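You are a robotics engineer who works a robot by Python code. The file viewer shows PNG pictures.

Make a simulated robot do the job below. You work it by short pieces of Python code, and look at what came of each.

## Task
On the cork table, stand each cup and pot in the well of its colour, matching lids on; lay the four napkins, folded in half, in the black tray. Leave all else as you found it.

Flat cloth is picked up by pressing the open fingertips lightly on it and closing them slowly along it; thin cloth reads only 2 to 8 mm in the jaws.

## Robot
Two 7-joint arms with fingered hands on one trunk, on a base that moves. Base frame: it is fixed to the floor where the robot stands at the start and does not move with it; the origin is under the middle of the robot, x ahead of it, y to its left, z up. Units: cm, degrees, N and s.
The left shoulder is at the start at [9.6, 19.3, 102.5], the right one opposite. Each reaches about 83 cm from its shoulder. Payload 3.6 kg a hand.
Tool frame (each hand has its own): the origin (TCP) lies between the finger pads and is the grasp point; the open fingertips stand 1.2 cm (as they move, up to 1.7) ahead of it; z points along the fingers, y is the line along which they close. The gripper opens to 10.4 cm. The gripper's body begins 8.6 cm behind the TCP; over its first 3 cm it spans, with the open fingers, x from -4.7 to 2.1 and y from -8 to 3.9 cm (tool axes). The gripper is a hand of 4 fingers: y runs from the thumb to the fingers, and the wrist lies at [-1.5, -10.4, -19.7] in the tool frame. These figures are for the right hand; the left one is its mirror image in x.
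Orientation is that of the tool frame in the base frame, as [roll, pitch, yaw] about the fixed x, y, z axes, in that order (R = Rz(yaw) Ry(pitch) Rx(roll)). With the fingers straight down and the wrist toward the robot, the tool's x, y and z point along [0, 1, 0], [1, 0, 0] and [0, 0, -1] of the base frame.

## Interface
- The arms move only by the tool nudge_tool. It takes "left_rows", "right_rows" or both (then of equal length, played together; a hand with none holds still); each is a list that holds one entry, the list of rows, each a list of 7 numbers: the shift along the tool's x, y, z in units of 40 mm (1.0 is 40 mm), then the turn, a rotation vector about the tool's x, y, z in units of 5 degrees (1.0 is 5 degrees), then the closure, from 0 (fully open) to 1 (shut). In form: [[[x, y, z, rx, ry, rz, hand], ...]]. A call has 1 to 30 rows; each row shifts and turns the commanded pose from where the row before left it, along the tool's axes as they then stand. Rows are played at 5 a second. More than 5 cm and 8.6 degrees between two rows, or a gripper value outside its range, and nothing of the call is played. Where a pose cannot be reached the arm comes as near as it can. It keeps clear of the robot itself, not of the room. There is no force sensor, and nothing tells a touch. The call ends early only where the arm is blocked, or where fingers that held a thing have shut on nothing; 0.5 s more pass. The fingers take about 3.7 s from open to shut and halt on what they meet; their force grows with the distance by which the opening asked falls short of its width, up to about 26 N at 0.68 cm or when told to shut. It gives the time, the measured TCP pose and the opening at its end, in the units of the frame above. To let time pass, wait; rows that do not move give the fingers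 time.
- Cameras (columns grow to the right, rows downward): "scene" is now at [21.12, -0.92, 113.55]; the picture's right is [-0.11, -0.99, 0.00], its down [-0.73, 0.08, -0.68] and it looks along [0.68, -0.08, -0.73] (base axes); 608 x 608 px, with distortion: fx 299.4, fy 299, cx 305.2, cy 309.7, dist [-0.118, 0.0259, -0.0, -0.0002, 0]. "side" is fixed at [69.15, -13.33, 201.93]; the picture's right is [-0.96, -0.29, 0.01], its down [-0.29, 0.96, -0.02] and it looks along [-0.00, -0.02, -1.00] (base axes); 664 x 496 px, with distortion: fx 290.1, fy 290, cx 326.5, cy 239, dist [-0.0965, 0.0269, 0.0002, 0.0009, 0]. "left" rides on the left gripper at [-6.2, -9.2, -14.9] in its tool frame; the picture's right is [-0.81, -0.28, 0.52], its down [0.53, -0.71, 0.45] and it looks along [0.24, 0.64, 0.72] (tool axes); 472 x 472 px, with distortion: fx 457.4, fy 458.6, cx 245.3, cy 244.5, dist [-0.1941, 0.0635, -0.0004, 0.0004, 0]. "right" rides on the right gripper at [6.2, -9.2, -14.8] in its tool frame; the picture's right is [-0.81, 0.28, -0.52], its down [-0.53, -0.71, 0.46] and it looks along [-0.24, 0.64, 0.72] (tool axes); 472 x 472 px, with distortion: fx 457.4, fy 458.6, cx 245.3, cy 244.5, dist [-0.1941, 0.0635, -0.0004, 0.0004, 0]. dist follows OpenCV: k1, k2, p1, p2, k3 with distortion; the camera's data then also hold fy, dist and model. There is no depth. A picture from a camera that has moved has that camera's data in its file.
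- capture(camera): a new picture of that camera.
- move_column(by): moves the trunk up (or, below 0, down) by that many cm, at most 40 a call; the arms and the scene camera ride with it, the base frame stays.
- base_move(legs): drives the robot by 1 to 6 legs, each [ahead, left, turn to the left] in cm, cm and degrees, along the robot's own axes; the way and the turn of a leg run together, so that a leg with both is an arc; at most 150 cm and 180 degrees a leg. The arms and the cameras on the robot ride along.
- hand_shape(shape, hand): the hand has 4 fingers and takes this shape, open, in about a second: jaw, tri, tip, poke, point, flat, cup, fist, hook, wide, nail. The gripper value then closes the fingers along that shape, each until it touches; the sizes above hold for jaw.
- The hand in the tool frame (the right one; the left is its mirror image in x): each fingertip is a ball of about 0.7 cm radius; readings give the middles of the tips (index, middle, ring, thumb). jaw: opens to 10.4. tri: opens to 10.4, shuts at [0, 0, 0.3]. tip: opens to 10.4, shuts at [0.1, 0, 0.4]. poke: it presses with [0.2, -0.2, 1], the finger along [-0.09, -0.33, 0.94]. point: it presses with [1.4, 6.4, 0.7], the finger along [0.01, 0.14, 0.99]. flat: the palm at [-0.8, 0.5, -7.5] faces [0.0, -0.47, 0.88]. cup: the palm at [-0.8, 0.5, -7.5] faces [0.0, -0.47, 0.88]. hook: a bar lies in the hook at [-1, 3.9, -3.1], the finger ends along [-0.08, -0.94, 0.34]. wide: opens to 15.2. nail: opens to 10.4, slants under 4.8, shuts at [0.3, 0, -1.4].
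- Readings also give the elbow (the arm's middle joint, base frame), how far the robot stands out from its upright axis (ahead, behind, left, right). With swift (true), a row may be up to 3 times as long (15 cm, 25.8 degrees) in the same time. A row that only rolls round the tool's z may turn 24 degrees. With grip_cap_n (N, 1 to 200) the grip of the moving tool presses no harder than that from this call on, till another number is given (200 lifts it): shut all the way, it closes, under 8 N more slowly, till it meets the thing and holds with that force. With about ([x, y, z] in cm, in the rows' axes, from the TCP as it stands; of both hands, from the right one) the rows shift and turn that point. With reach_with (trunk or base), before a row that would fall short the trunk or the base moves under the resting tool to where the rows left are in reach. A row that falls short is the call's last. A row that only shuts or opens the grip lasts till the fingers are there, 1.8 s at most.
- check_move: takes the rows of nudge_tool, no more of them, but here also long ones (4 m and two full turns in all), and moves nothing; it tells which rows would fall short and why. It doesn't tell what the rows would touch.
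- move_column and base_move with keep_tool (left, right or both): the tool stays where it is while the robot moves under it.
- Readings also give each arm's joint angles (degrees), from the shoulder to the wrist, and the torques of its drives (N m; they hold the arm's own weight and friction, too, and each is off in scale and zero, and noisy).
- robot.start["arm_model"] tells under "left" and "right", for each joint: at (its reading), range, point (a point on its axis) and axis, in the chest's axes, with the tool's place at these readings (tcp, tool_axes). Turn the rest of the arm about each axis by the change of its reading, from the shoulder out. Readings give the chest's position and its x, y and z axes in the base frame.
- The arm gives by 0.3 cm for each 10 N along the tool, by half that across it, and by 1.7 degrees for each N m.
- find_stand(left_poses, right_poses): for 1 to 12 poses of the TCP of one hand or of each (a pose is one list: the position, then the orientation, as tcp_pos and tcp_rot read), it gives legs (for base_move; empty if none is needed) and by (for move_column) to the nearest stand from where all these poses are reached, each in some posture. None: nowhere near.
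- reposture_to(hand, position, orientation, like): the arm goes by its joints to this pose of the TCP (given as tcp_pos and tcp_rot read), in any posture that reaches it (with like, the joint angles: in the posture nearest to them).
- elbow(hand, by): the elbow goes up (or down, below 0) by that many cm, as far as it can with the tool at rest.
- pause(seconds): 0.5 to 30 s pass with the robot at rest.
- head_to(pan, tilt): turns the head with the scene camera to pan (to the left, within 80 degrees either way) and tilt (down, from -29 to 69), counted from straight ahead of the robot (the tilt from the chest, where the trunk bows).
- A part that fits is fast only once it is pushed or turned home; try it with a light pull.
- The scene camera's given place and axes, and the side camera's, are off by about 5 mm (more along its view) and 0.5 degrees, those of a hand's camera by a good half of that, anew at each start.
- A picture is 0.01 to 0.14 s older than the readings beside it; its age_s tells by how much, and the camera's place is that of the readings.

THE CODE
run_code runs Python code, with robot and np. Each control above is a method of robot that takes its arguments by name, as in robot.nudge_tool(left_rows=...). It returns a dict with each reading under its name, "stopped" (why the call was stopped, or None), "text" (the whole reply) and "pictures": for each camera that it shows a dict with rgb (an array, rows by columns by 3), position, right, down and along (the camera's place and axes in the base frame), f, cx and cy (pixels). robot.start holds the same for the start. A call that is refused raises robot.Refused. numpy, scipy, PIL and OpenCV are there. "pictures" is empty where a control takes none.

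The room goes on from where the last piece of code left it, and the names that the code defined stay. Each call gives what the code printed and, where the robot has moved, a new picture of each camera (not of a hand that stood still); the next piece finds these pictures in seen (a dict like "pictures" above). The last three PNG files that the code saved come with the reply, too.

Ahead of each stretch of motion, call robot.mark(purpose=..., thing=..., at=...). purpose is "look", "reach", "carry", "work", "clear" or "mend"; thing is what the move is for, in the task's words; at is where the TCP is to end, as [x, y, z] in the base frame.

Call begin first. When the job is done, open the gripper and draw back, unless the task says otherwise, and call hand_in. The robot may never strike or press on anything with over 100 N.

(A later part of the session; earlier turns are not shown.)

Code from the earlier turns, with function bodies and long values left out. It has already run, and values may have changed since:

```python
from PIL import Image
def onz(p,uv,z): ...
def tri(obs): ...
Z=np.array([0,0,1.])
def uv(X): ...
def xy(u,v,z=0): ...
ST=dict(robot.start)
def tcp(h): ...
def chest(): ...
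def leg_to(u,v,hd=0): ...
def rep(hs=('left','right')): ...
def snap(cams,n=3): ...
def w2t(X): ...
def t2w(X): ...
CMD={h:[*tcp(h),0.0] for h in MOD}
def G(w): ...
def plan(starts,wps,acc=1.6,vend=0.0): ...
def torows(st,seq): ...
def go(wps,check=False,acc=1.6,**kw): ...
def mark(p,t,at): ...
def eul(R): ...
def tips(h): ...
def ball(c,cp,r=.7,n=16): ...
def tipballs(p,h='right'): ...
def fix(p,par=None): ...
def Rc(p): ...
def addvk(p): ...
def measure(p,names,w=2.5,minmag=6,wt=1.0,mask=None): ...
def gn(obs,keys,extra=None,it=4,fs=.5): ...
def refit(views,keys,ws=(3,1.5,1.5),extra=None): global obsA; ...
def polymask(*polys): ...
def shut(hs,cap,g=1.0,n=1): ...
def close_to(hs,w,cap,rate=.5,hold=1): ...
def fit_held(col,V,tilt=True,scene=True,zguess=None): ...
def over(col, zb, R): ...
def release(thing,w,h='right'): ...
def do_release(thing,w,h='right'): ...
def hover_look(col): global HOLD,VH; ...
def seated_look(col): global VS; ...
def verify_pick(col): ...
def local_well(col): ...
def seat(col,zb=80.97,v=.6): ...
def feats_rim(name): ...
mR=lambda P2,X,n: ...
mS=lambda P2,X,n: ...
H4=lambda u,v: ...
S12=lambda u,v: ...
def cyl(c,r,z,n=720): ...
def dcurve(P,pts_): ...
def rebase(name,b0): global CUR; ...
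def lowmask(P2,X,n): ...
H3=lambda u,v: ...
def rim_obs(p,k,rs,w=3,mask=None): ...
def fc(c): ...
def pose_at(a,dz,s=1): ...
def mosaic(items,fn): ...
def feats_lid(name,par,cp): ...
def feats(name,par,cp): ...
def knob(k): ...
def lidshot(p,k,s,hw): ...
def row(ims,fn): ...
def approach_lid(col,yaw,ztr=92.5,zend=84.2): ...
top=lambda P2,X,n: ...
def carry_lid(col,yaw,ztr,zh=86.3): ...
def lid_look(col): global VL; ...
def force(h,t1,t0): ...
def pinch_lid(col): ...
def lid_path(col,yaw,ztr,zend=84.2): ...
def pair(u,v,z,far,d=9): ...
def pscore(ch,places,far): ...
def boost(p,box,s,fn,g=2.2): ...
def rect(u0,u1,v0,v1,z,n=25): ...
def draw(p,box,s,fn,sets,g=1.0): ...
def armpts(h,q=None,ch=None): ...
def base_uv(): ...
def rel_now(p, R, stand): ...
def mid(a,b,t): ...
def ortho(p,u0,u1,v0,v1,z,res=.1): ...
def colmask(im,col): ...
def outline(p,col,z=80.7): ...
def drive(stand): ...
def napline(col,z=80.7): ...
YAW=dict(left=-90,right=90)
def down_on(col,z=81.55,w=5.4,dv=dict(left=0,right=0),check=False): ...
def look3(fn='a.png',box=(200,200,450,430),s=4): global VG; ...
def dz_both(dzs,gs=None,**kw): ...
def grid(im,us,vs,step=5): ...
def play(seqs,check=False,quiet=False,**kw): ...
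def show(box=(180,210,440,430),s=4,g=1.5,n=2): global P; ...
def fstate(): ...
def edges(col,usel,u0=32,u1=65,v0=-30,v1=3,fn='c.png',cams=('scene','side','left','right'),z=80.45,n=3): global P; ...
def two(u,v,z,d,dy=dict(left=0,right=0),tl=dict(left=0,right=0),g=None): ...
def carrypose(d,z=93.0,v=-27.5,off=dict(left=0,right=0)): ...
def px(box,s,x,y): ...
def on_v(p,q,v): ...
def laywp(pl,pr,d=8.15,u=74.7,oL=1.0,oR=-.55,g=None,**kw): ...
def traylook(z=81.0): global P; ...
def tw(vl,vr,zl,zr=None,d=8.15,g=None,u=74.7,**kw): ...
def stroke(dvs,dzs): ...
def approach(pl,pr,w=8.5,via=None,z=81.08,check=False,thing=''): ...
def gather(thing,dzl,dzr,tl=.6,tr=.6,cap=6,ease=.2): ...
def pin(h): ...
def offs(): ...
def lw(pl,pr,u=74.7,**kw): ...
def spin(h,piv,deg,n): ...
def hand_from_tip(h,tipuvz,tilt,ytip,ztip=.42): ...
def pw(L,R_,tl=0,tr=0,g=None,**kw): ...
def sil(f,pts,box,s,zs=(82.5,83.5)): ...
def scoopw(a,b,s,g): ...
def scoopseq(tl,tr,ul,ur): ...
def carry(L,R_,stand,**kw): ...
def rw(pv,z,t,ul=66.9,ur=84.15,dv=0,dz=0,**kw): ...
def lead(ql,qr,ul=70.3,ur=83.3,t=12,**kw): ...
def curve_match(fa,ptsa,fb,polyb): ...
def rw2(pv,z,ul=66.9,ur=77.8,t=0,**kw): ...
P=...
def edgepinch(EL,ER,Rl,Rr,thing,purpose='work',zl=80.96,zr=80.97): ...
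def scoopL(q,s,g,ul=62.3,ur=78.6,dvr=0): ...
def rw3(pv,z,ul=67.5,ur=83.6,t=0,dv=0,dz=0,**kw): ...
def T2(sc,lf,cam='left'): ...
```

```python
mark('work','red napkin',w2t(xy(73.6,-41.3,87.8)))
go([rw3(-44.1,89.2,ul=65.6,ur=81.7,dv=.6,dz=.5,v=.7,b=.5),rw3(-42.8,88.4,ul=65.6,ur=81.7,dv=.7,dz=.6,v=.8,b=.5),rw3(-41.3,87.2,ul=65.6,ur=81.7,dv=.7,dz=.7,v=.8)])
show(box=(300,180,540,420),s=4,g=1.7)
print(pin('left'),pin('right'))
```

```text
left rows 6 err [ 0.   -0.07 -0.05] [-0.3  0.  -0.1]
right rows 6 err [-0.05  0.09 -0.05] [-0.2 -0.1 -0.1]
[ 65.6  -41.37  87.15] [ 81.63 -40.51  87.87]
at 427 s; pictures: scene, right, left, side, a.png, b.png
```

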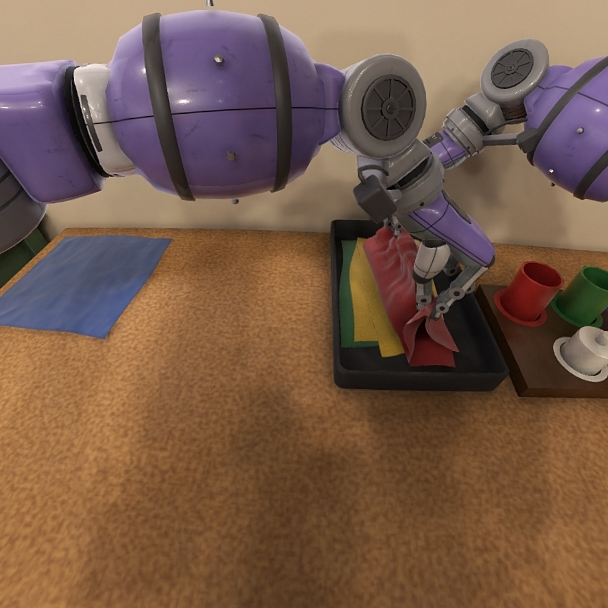

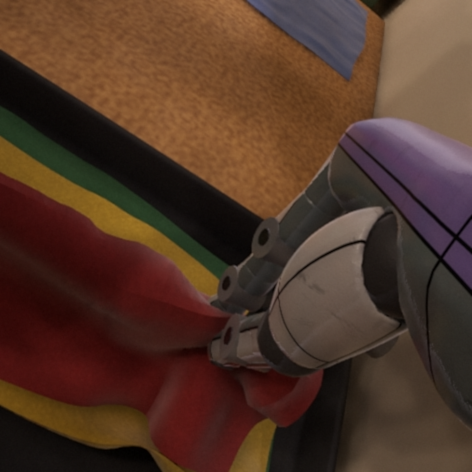

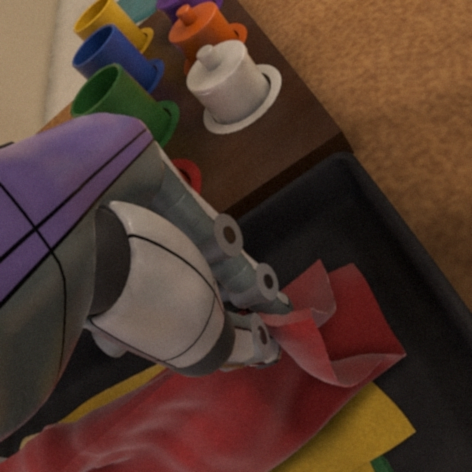

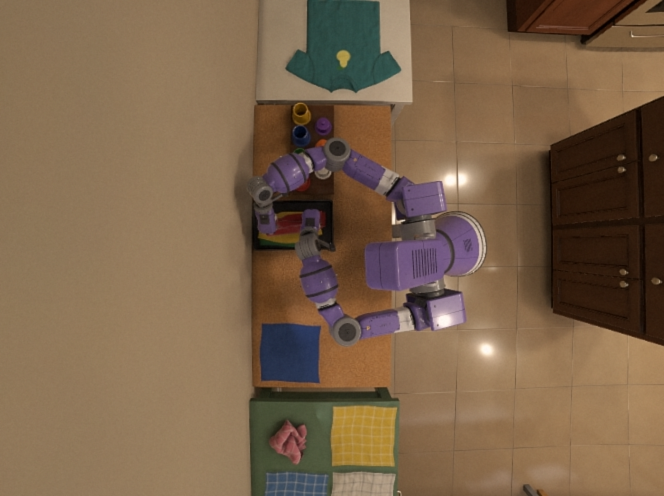

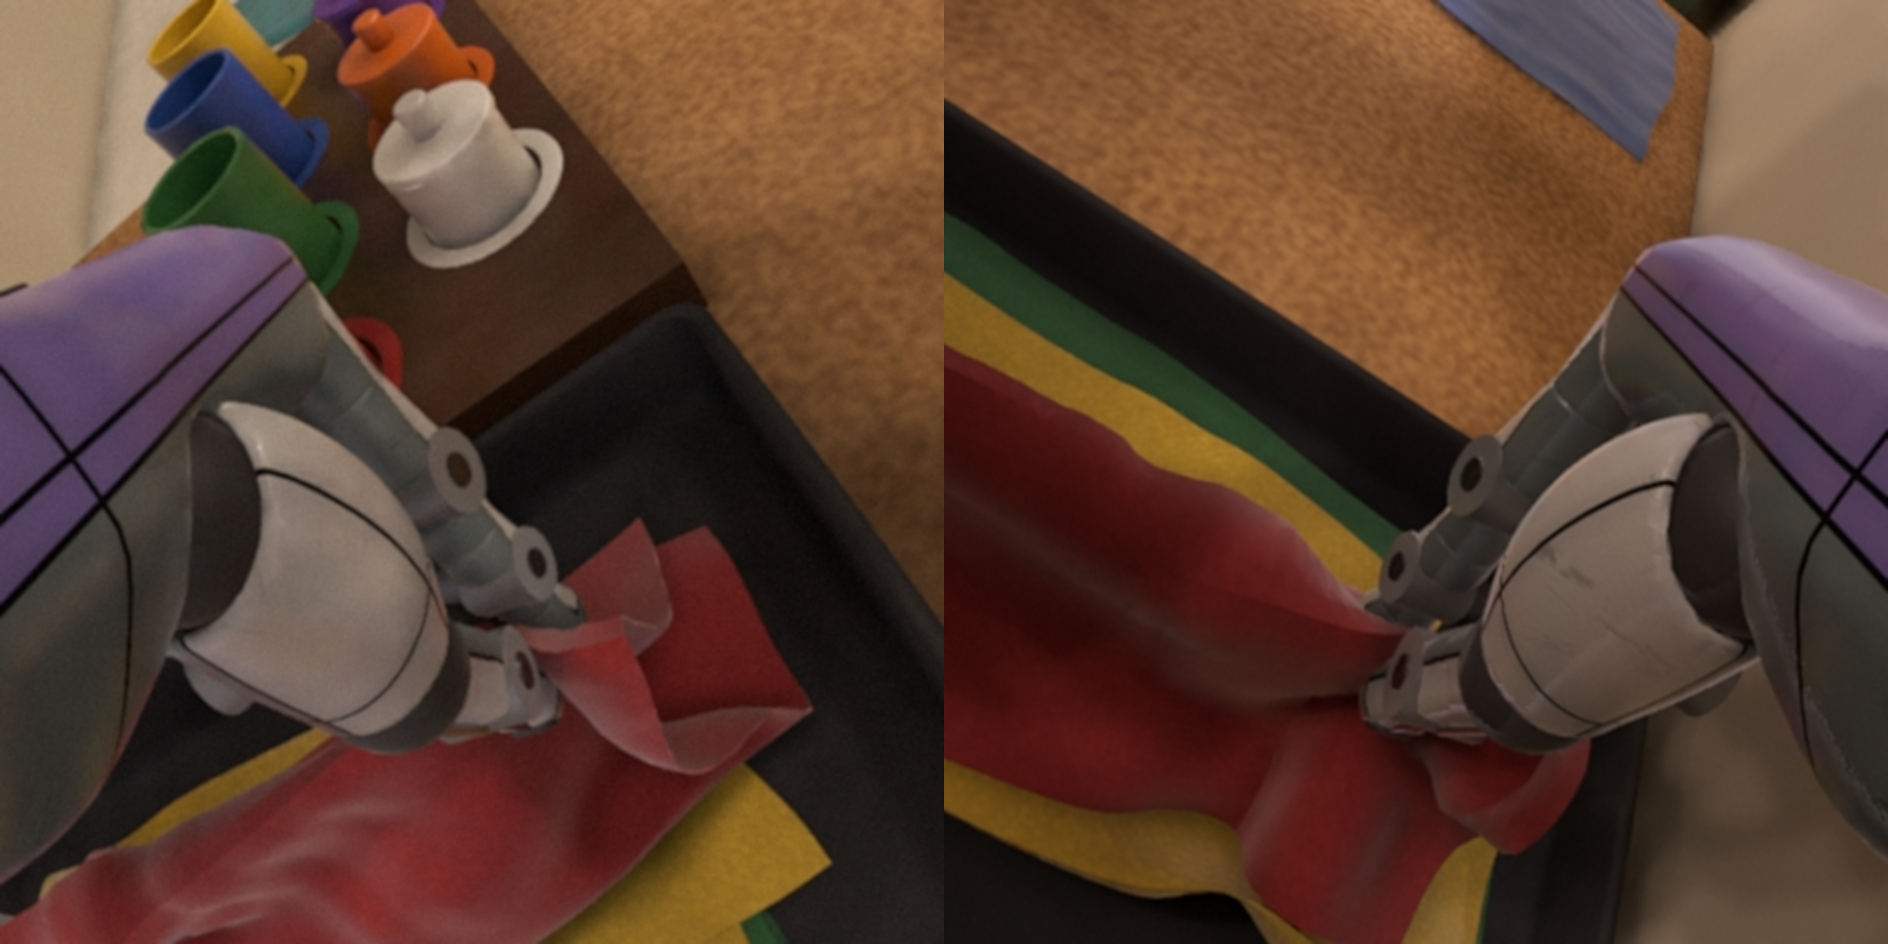

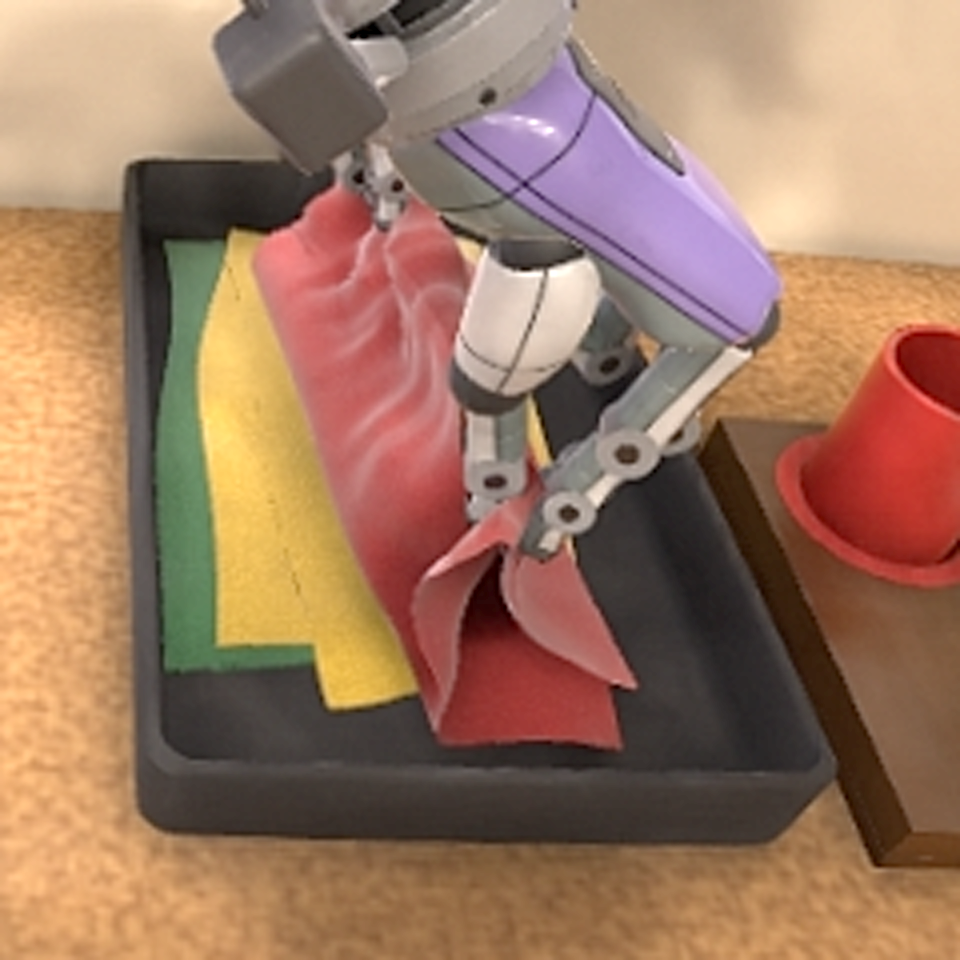

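```python
mark('work','red napkin',w2t(xy(73.3,-38.6,85.2)))
go([rw3(-40.0,86.1,ul=65.4,ur=81.5,dv=.7,dz=.7,v=.7,b=.5),rw3(-38.9,84.9,ul=65.3,ur=81.4,dv=.7,dz=.7,v=.7)])
show(box=(300,180,540,420),s=4,g=1.7)
print(pin('left'),pin('right'))
```

```text
left rows 5 err [ 0.06 -0.02 -0.  ] [-0.3  0.   0. ]
right rows 5 err [-0.05  0.1  -0.01] [-0.2 -0.1  0. ]
[ 65.36 -38.93  84.9 ] [ 81.33 -38.11  85.61]
at 428 s; pictures: scene, right, left, side, a.png, b.png
```

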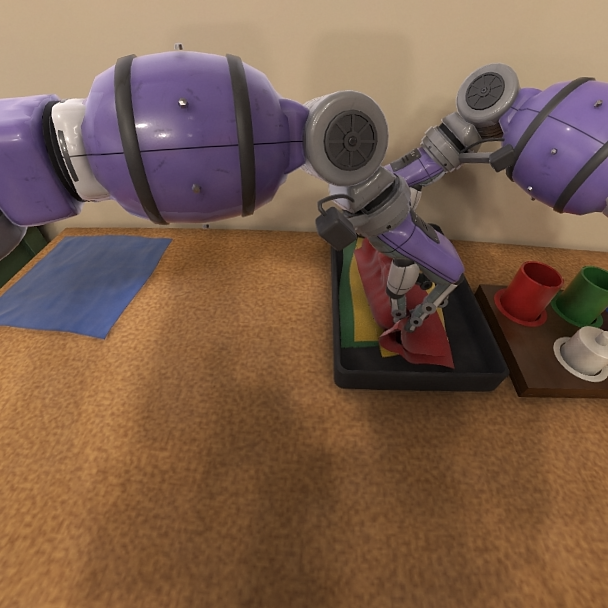

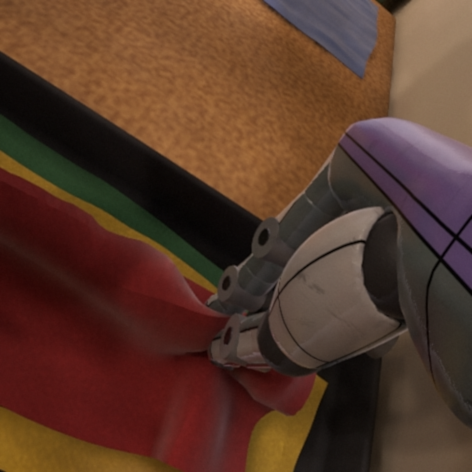

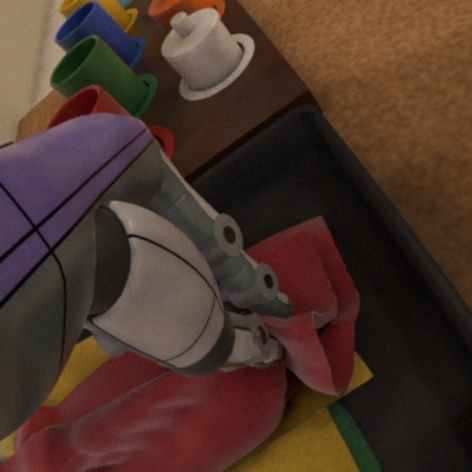

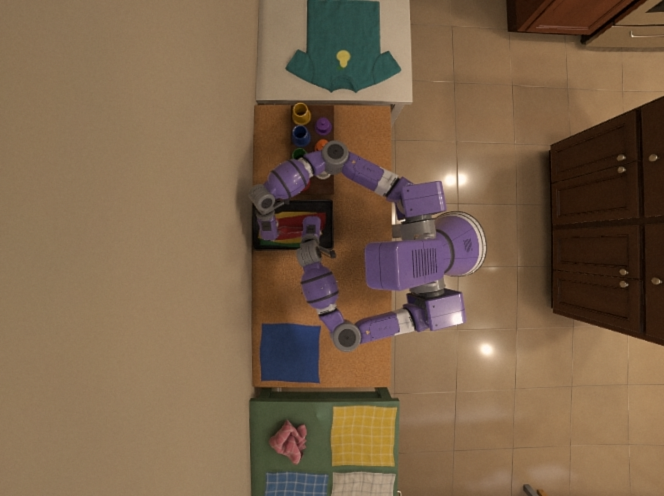

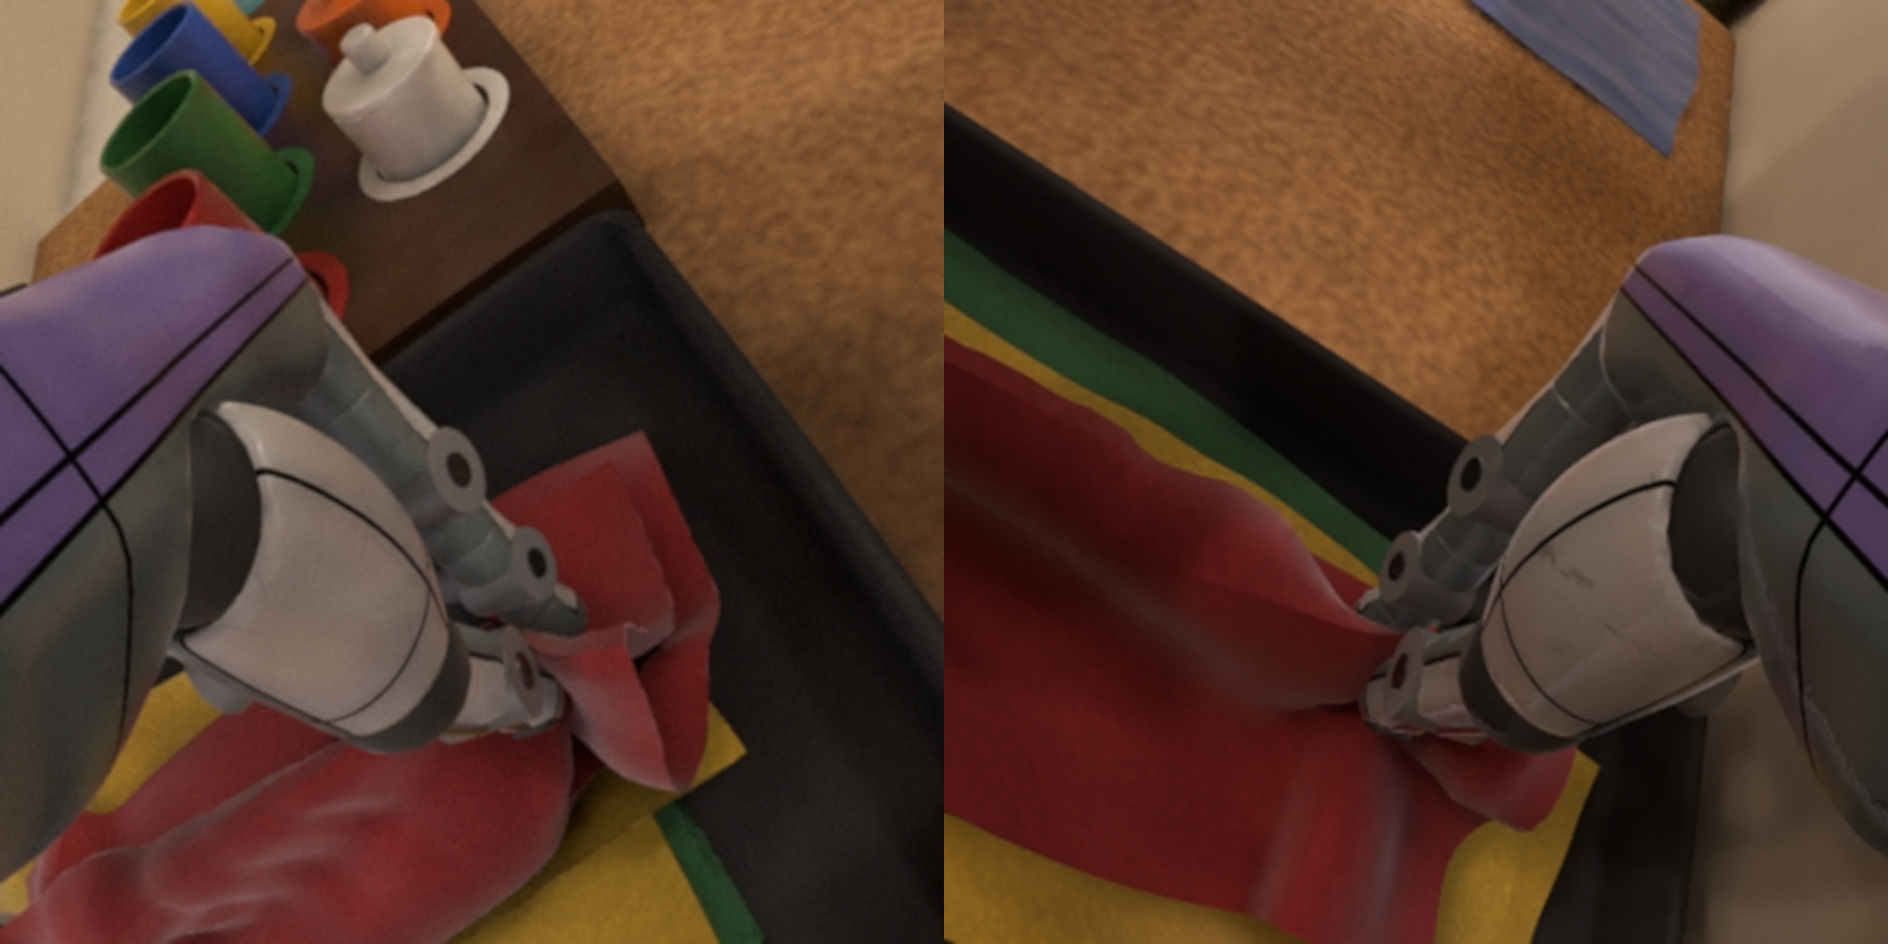

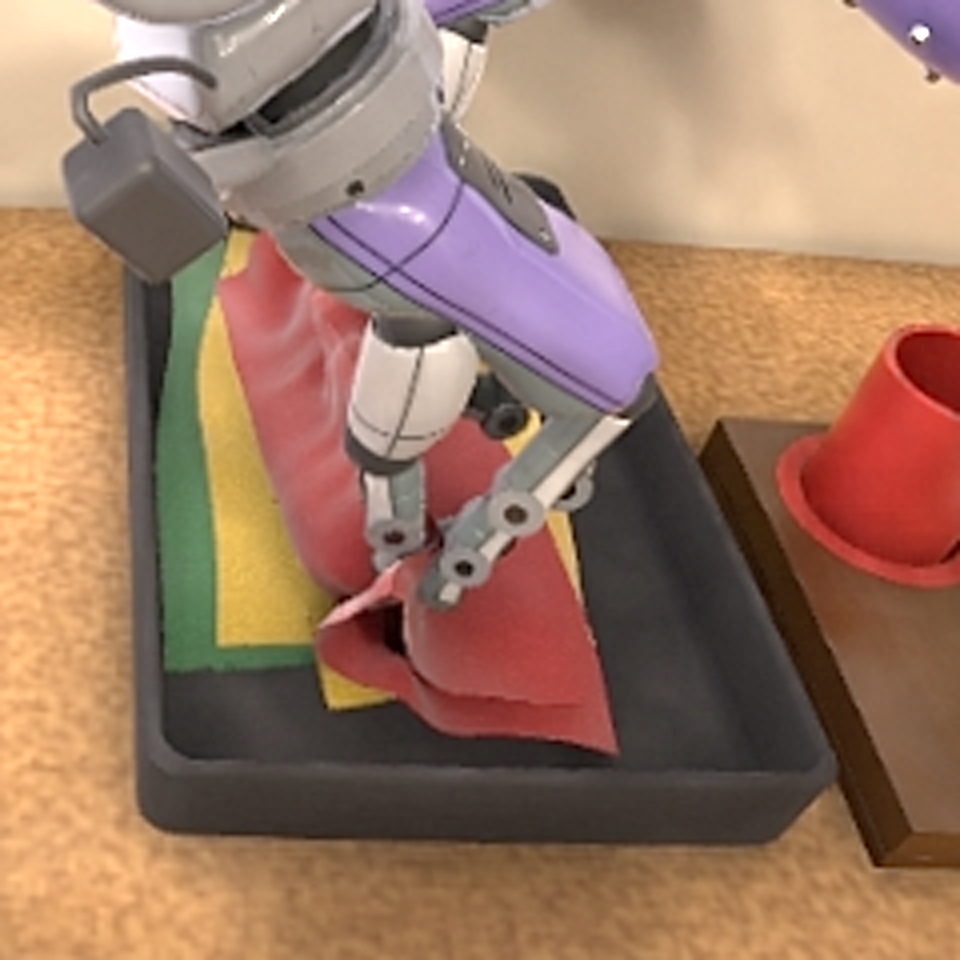

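```python
mark('clear','red napkin',w2t(xy(73.3,-37.5,91)))
rows={}
for h in YAW:
    p,R,g=CMD[h]
    gs=[G(1.2),G(2.4),G(3.6),G(4.8),G(5.5),G(5.5)]
    rows[h]=[(p+.02*i*Z,R,gg) for i,gg in enumerate(gs)]
play(rows)
go([rw3(-38.5,86.2,ul=65.3,ur=81.4,dv=.7,dz=.7,v=.6,b=.6),rw3(-37.8,91.0,ul=65.5,ur=81.6,dv=.7,dz=.7,v=2.0)])
show(box=(300,180,540,420),s=4,g=1.7)
print(pin('left'),pin('right'))
```

```text
left rows 6 err [ 0.03 -0.08 -0.07] [-0.3  0.  -0.1]
right rows 6 err [-0.06  0.05  0.01] [-0.2 -0.1 -0.1]
left rows 6 err [-0.01 -0.01 -0.03] [-0.3  0.   0. ]
right rows 6 err [-0.05  0.06  0.01] [-0.2 -0.1 -0.1]
[ 65.46 -38.16  91.04] [ 81.53 -36.67  91.75]
at 433 s; pictures: scene, right, left, side, a.png, b.png
```

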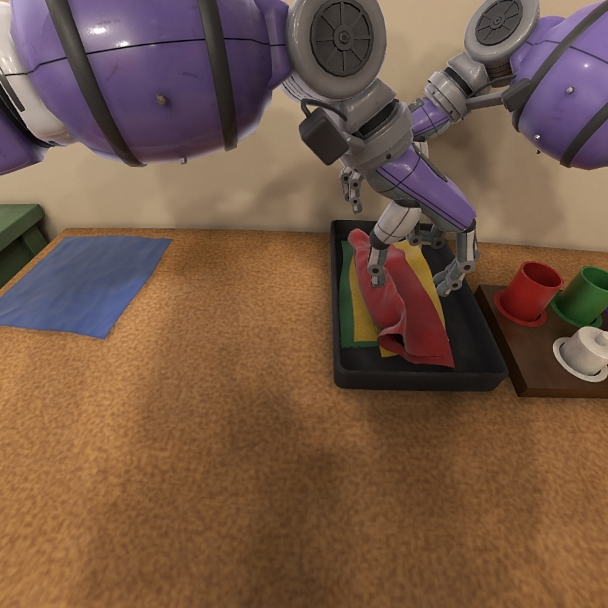

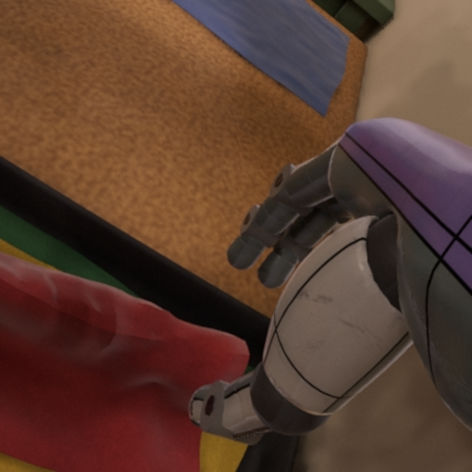

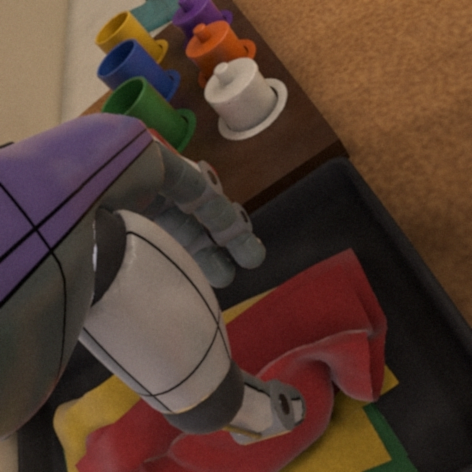

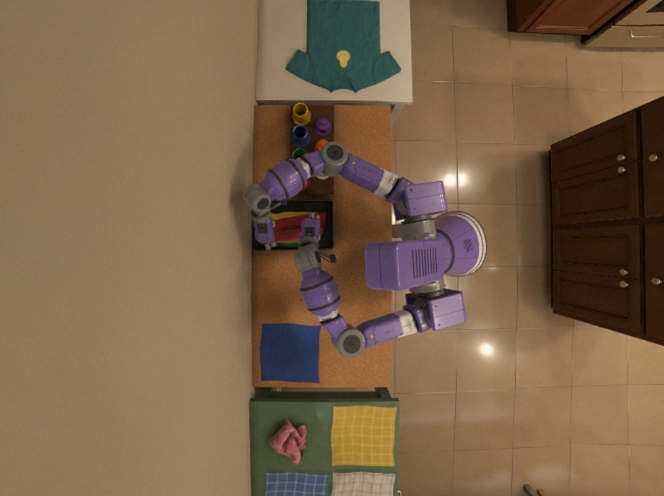

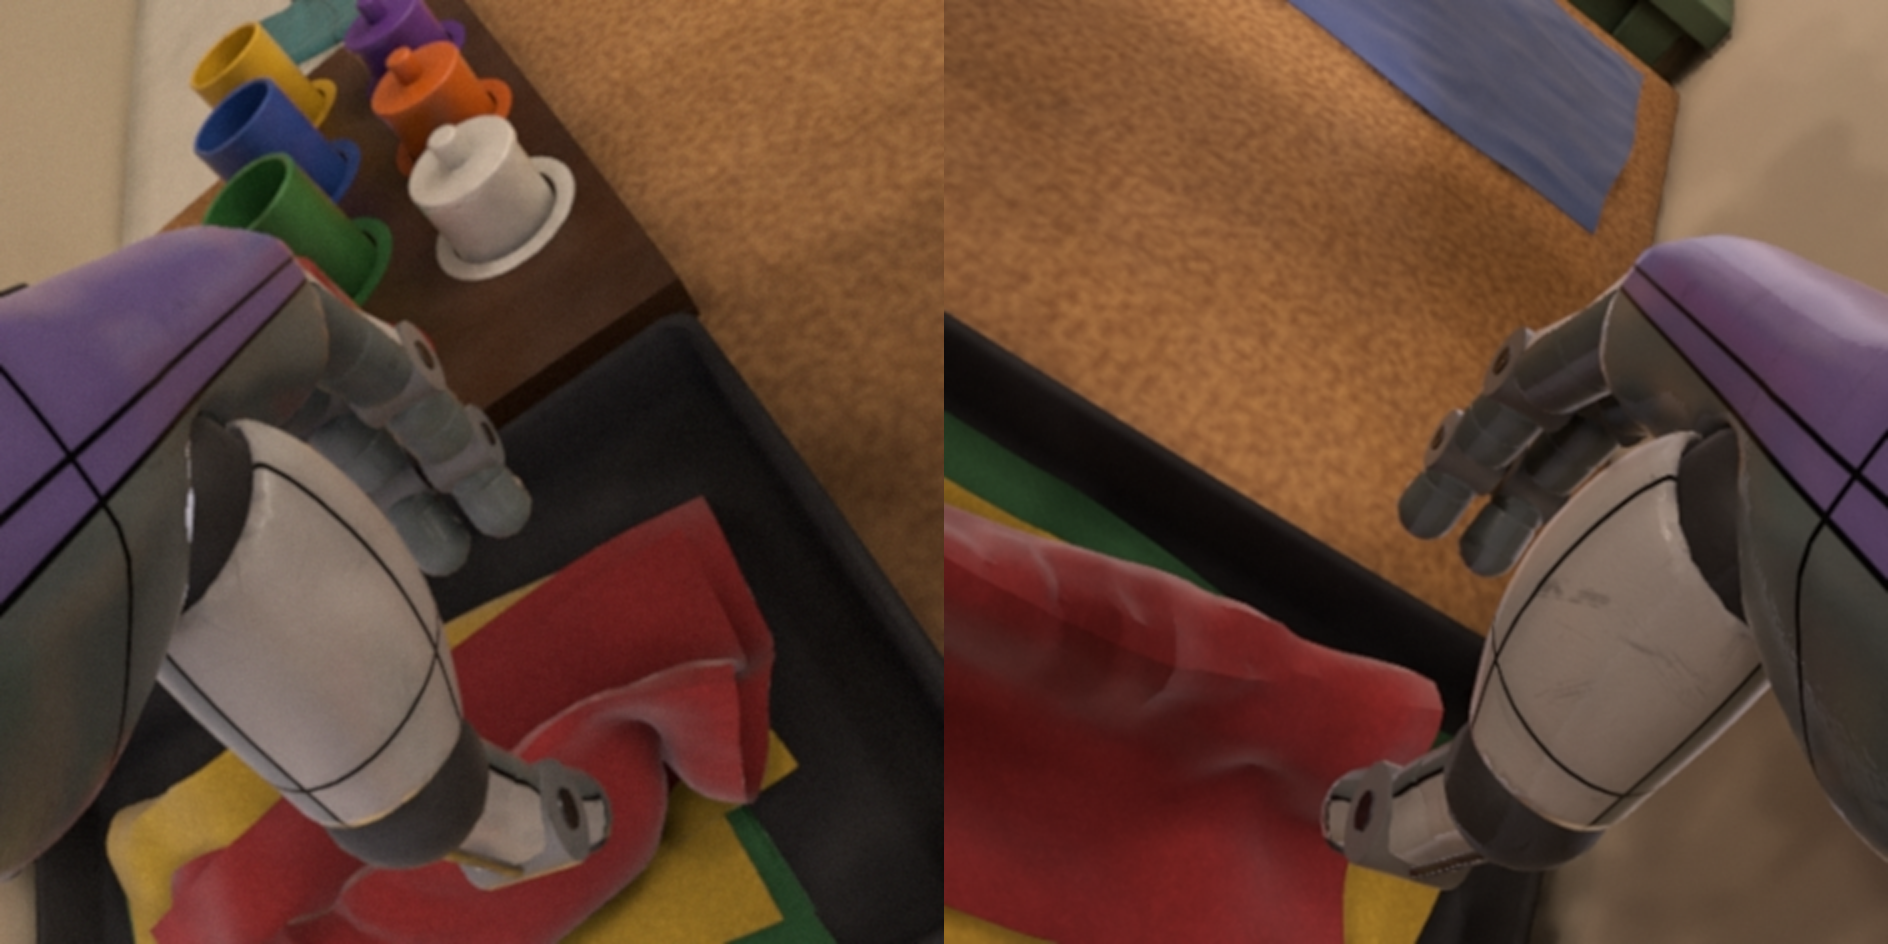

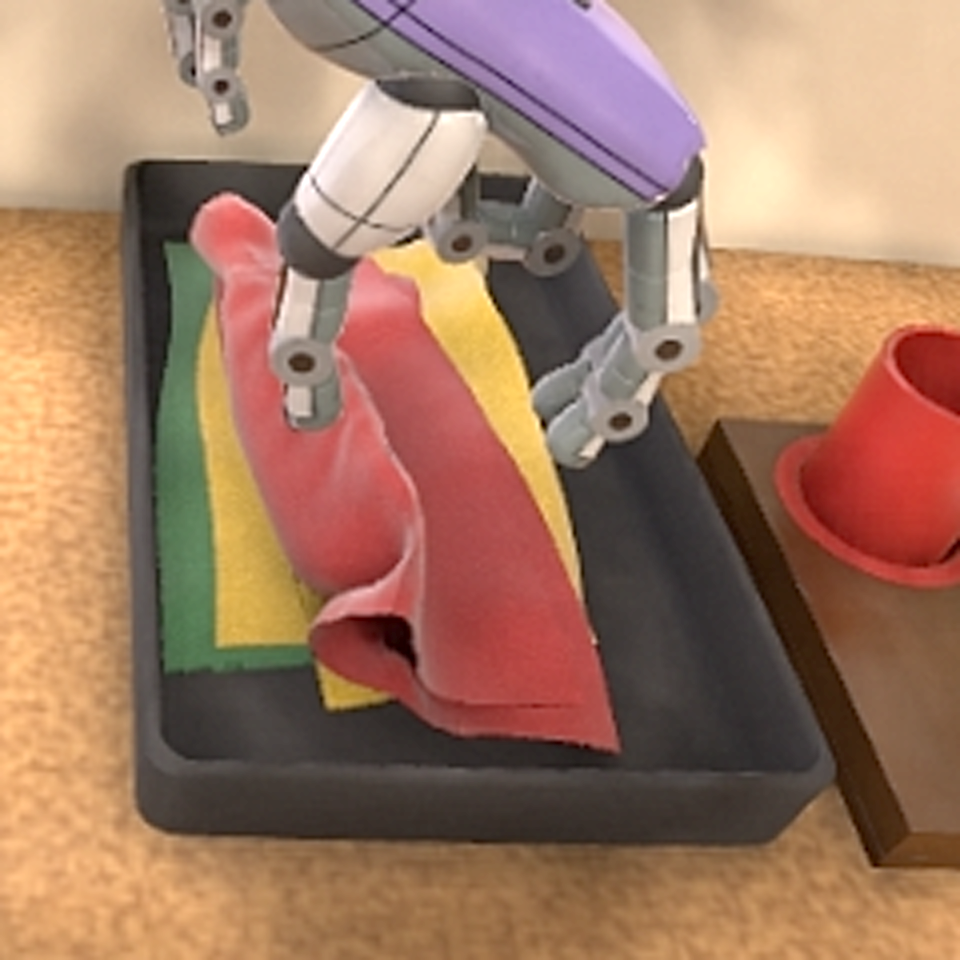

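```python
P=snap(['left','right','scene','side'],4)
ims=[]
for c in ('scene','side','left','right'):
    im,us,vs=ortho(P[c],57,92,-52,-29,82.5,.04); ims.append(grid((255*np.clip(im/255*1.8,0,1)**.85).astype(np.uint8),us,vs))
Image.fromarray(np.hstack(ims)).save('c.png')
print('bottom near',T2((620,752),(703,497)))
print('ridge near',T2((410,622),(738,662)))
print('loop near',T2((310,636),(750,801)))
print('dent',T2((408,560),(650,725)))
print('top far corner',T2((412,283),(180,872)))
```

```text
bottom near (array([ 61.1, -46.6,  80.1]), [array([ 0.2, -0.1]), array([0.2, 0.2])])
ridge near (array([ 62. , -38.3,  85.6]), [array([ 0.3, -0.1]), array([0.4, 0.6])])
loop near (array([ 63.7, -36. ,  82.4]), [array([ 0.7, -0.1]), array([0.9, 1.4])])
dent (array([ 64.8, -38.5,  85. ]), [array([-1.9,  0.6]), array([-2.8, -4.2])])
top far corner (array([ 84.8, -43.1,  81.7]), [array([ 0.2, -0.1]), array([0.3, 0.3])])
at 433 s; pictures: none, as the robot has not moved
```

View /tmp/c.png

```text
The path /tmp/c.png does not exist. Please provide a valid path.
```

```python
import os; print(os.getcwd())
Image.fromarray(np.hstack(ims)).resize((1725,656)).save('d.png')
mosaic([(P['left'],(20,230,420,472),4)],'e.png')
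```

```text
/workdir/runs/start0
at 433 s; pictures: d.png, e.png
```

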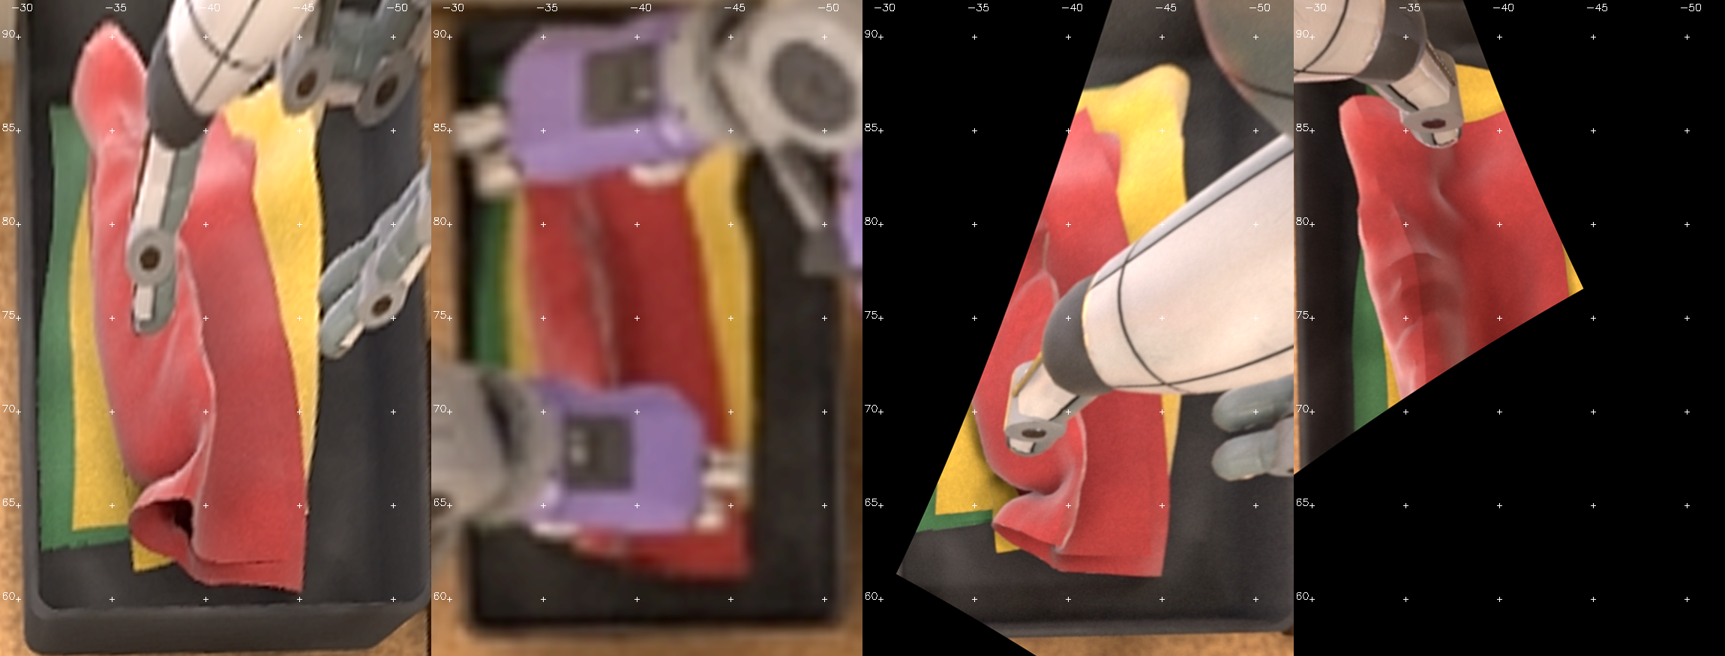

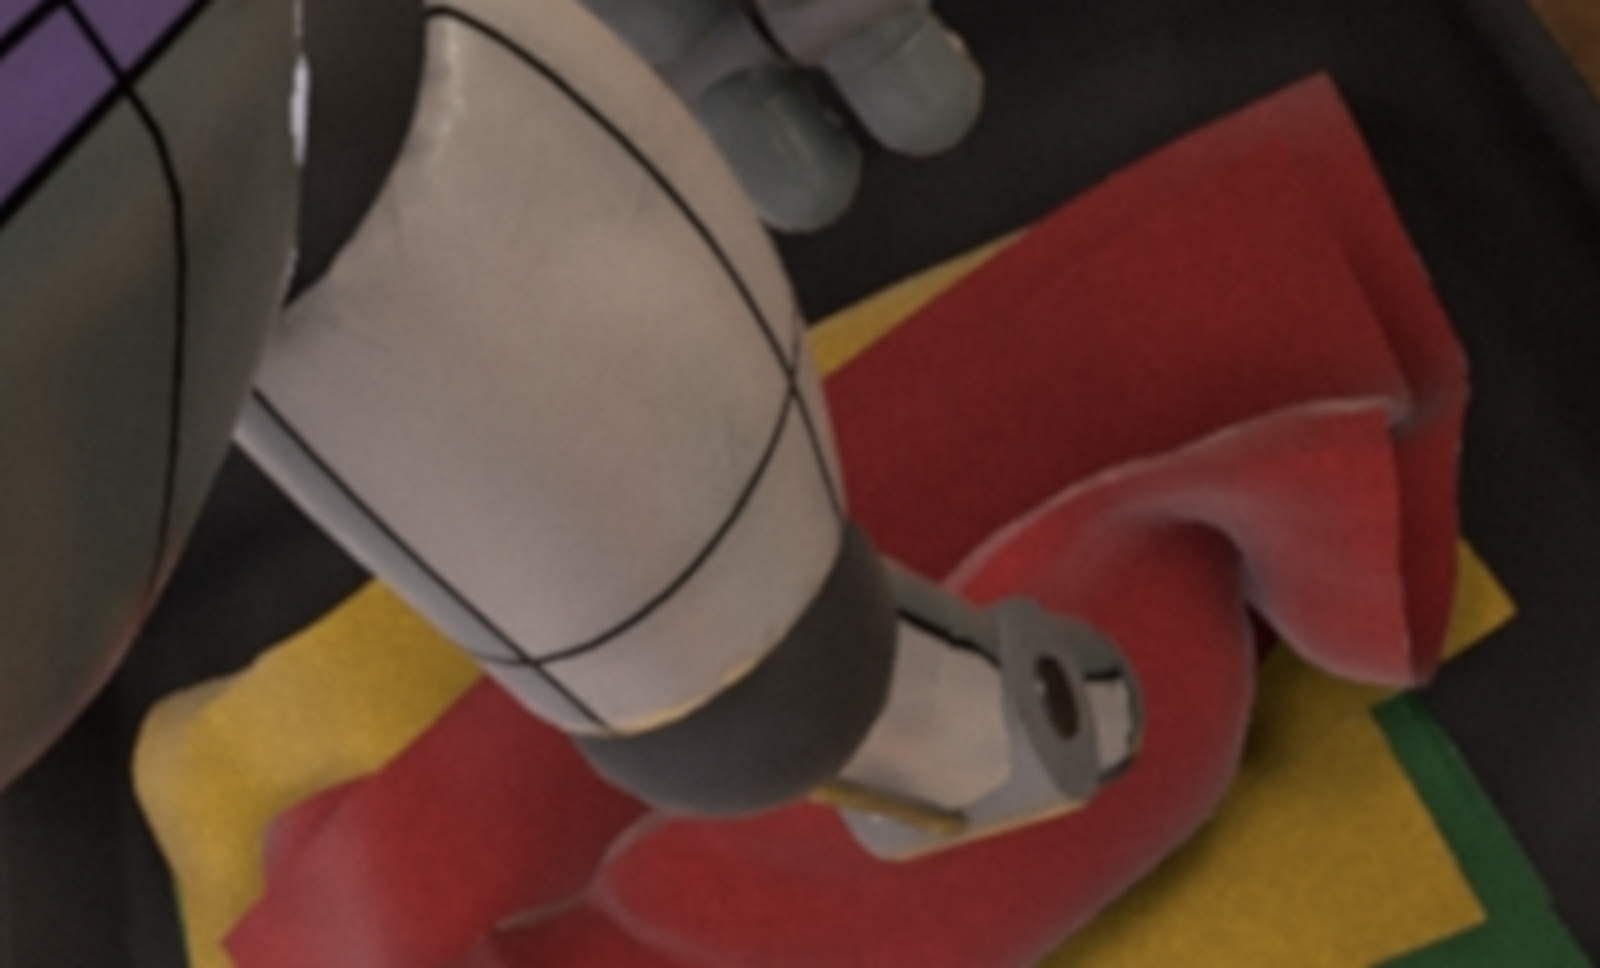

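```python
print(ST['left_fingertips'],ST['right_fingertips'])
def holdpose(h,u,v,z,w,t):
    # right-hand-side tip (holder) at u,v,z ; t>0 lifts the leading (left) tip
    if h=='left': p,R=hand_from_tip(h,(u,v,z),-t,.7+w/2,.42)
    else: p,R=hand_from_tip(h,(u,v,z),t,-.8-w/2,.35)
    return (p,R,G(w))
HL=(66.0,-43.4,82.6); HR=(79.0,-41.7,82.75)
wps=[dict(left=holdpose('left',HL[0],HL[1]-.4,87.3,1.3,8),right=holdpose('right',HR[0],HR[1]-.4,87.5,1.3,8),v=1.0,b=1),
     dict(left=holdpose('left',HL[0],HL[1],HL[2]+.8,1.3,8),right=holdpose('right',HR[0],HR[1],HR[2]+.8,1.3,8),v=1.5),
     dict(left=holdpose('left',*HL,1.3,8),right=holdpose('right',*HR,1.3,8),v=.4)]
print(go(wps,check=True))
```

```text
[[-1.0, 3.42, 0.42], [0.8, 3.53, 0.38], [2.54, -0.78, -5.53], [0.01, -3.43, 0.3]] [[0.95, 3.45, 0.35], [-0.77, 3.53, 0.37], [-2.55, -0.73, -5.68], [-0.04, -3.48, 0.31]]
12 rows; every row is in reach
left fingertips at the last pose, as now bent (base frame): [[75.6, -24.4, 82.3], [77.2, -24.0, 82.3], [77.9, -20.3, 88.7], [74.4, -17.6, 83.4]]
right fingertips at the last pose, as now bent (base frame): [[85.4, -12.3, 83.4], [87.0, -11.7, 83.4], [90.1, -16.0, 88.8], [88.4, -18.6, 82.5]]
{'stopped': None, 'text': 'every row is in reach\nleft fingertips at the last pose, as now bent (base frame): [[75.6, -24.4, 82.3], [77.2, -24.0, 82.3], [77.9, -20.3, 88.7], [74.4, -17.6, 83.4]]\nright fingertips at the last pose, as now bent (base frame): [[85.4, -12.3, 83.4], [87.0, -11.7, 83.4], [90.1, -16.0, 88.8], [88.4, -18.6, 82.5]]', 'every row is in reach': '', 'left fingertips at the last pose, as now bent (base frame)': [[75.6, -24.4, 82.3], [77.2, -24.0, 82.3], [77.9, -20.3, 88.7], [74.4, -17.6, 83.4]], 'right fingertips at the last pose, as now bent (base frame)': [[85.4, -12.3, 83.4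], [87.0, -11.7, 83.4], [90.1, -16.0, 88.8], [88.4, -18.6, 82.5]], 'pictures': {}}
at 433 s; pictures: scene, side
```

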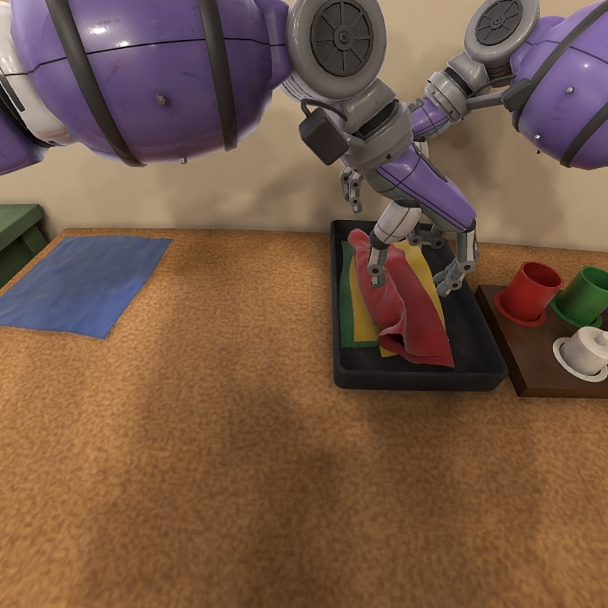

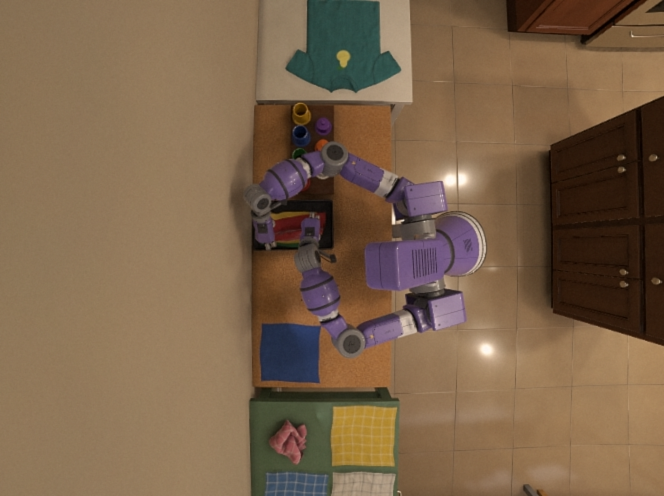

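```python
mark('reach','red napkin',w2t(xy(72.5,-41.2,83)))
wps[0]['v']=.85
go(wps)
show(box=(300,180,540,420),s=4,g=1.7)
for h in YAW: print(h,ST[h+'_fingertips'],[uv(t).round(2) for t in tips(h)])
```

```text
left rows 13 err [-0.02 -0.03 -0.  ] [-0.1 -0.  -0.1]
right rows 13 err [-0.04  0.07  0.04] [-0.2 -0.1 -0.1]
left [[-0.92, 1.43, 0.4], [0.76, 1.23, 0.43], [2.54, -0.78, -5.53], [0.04, -1.42, 0.27]] [array([ 65.06, -43.51,  82.61]), array([ 66.74, -43.31,  82.61]), array([ 68.52, -42.14,  88.78]), array([ 66.02, -40.71,  83.13])]
right [[0.96, 1.39, 0.36], [-0.85, 1.44, 0.27], [-2.46, -0.69, -5.52], [0.05, -1.28, 0.33]] [array([ 78.  , -38.82,  83.17]), array([ 79.81, -38.78,  83.27]), array([ 81.41, -41.68,  88.72]), array([ 78.9 , -41.47,  82.84])]
at 436 s; pictures: scene, right, left, side, a.png, b.png
```

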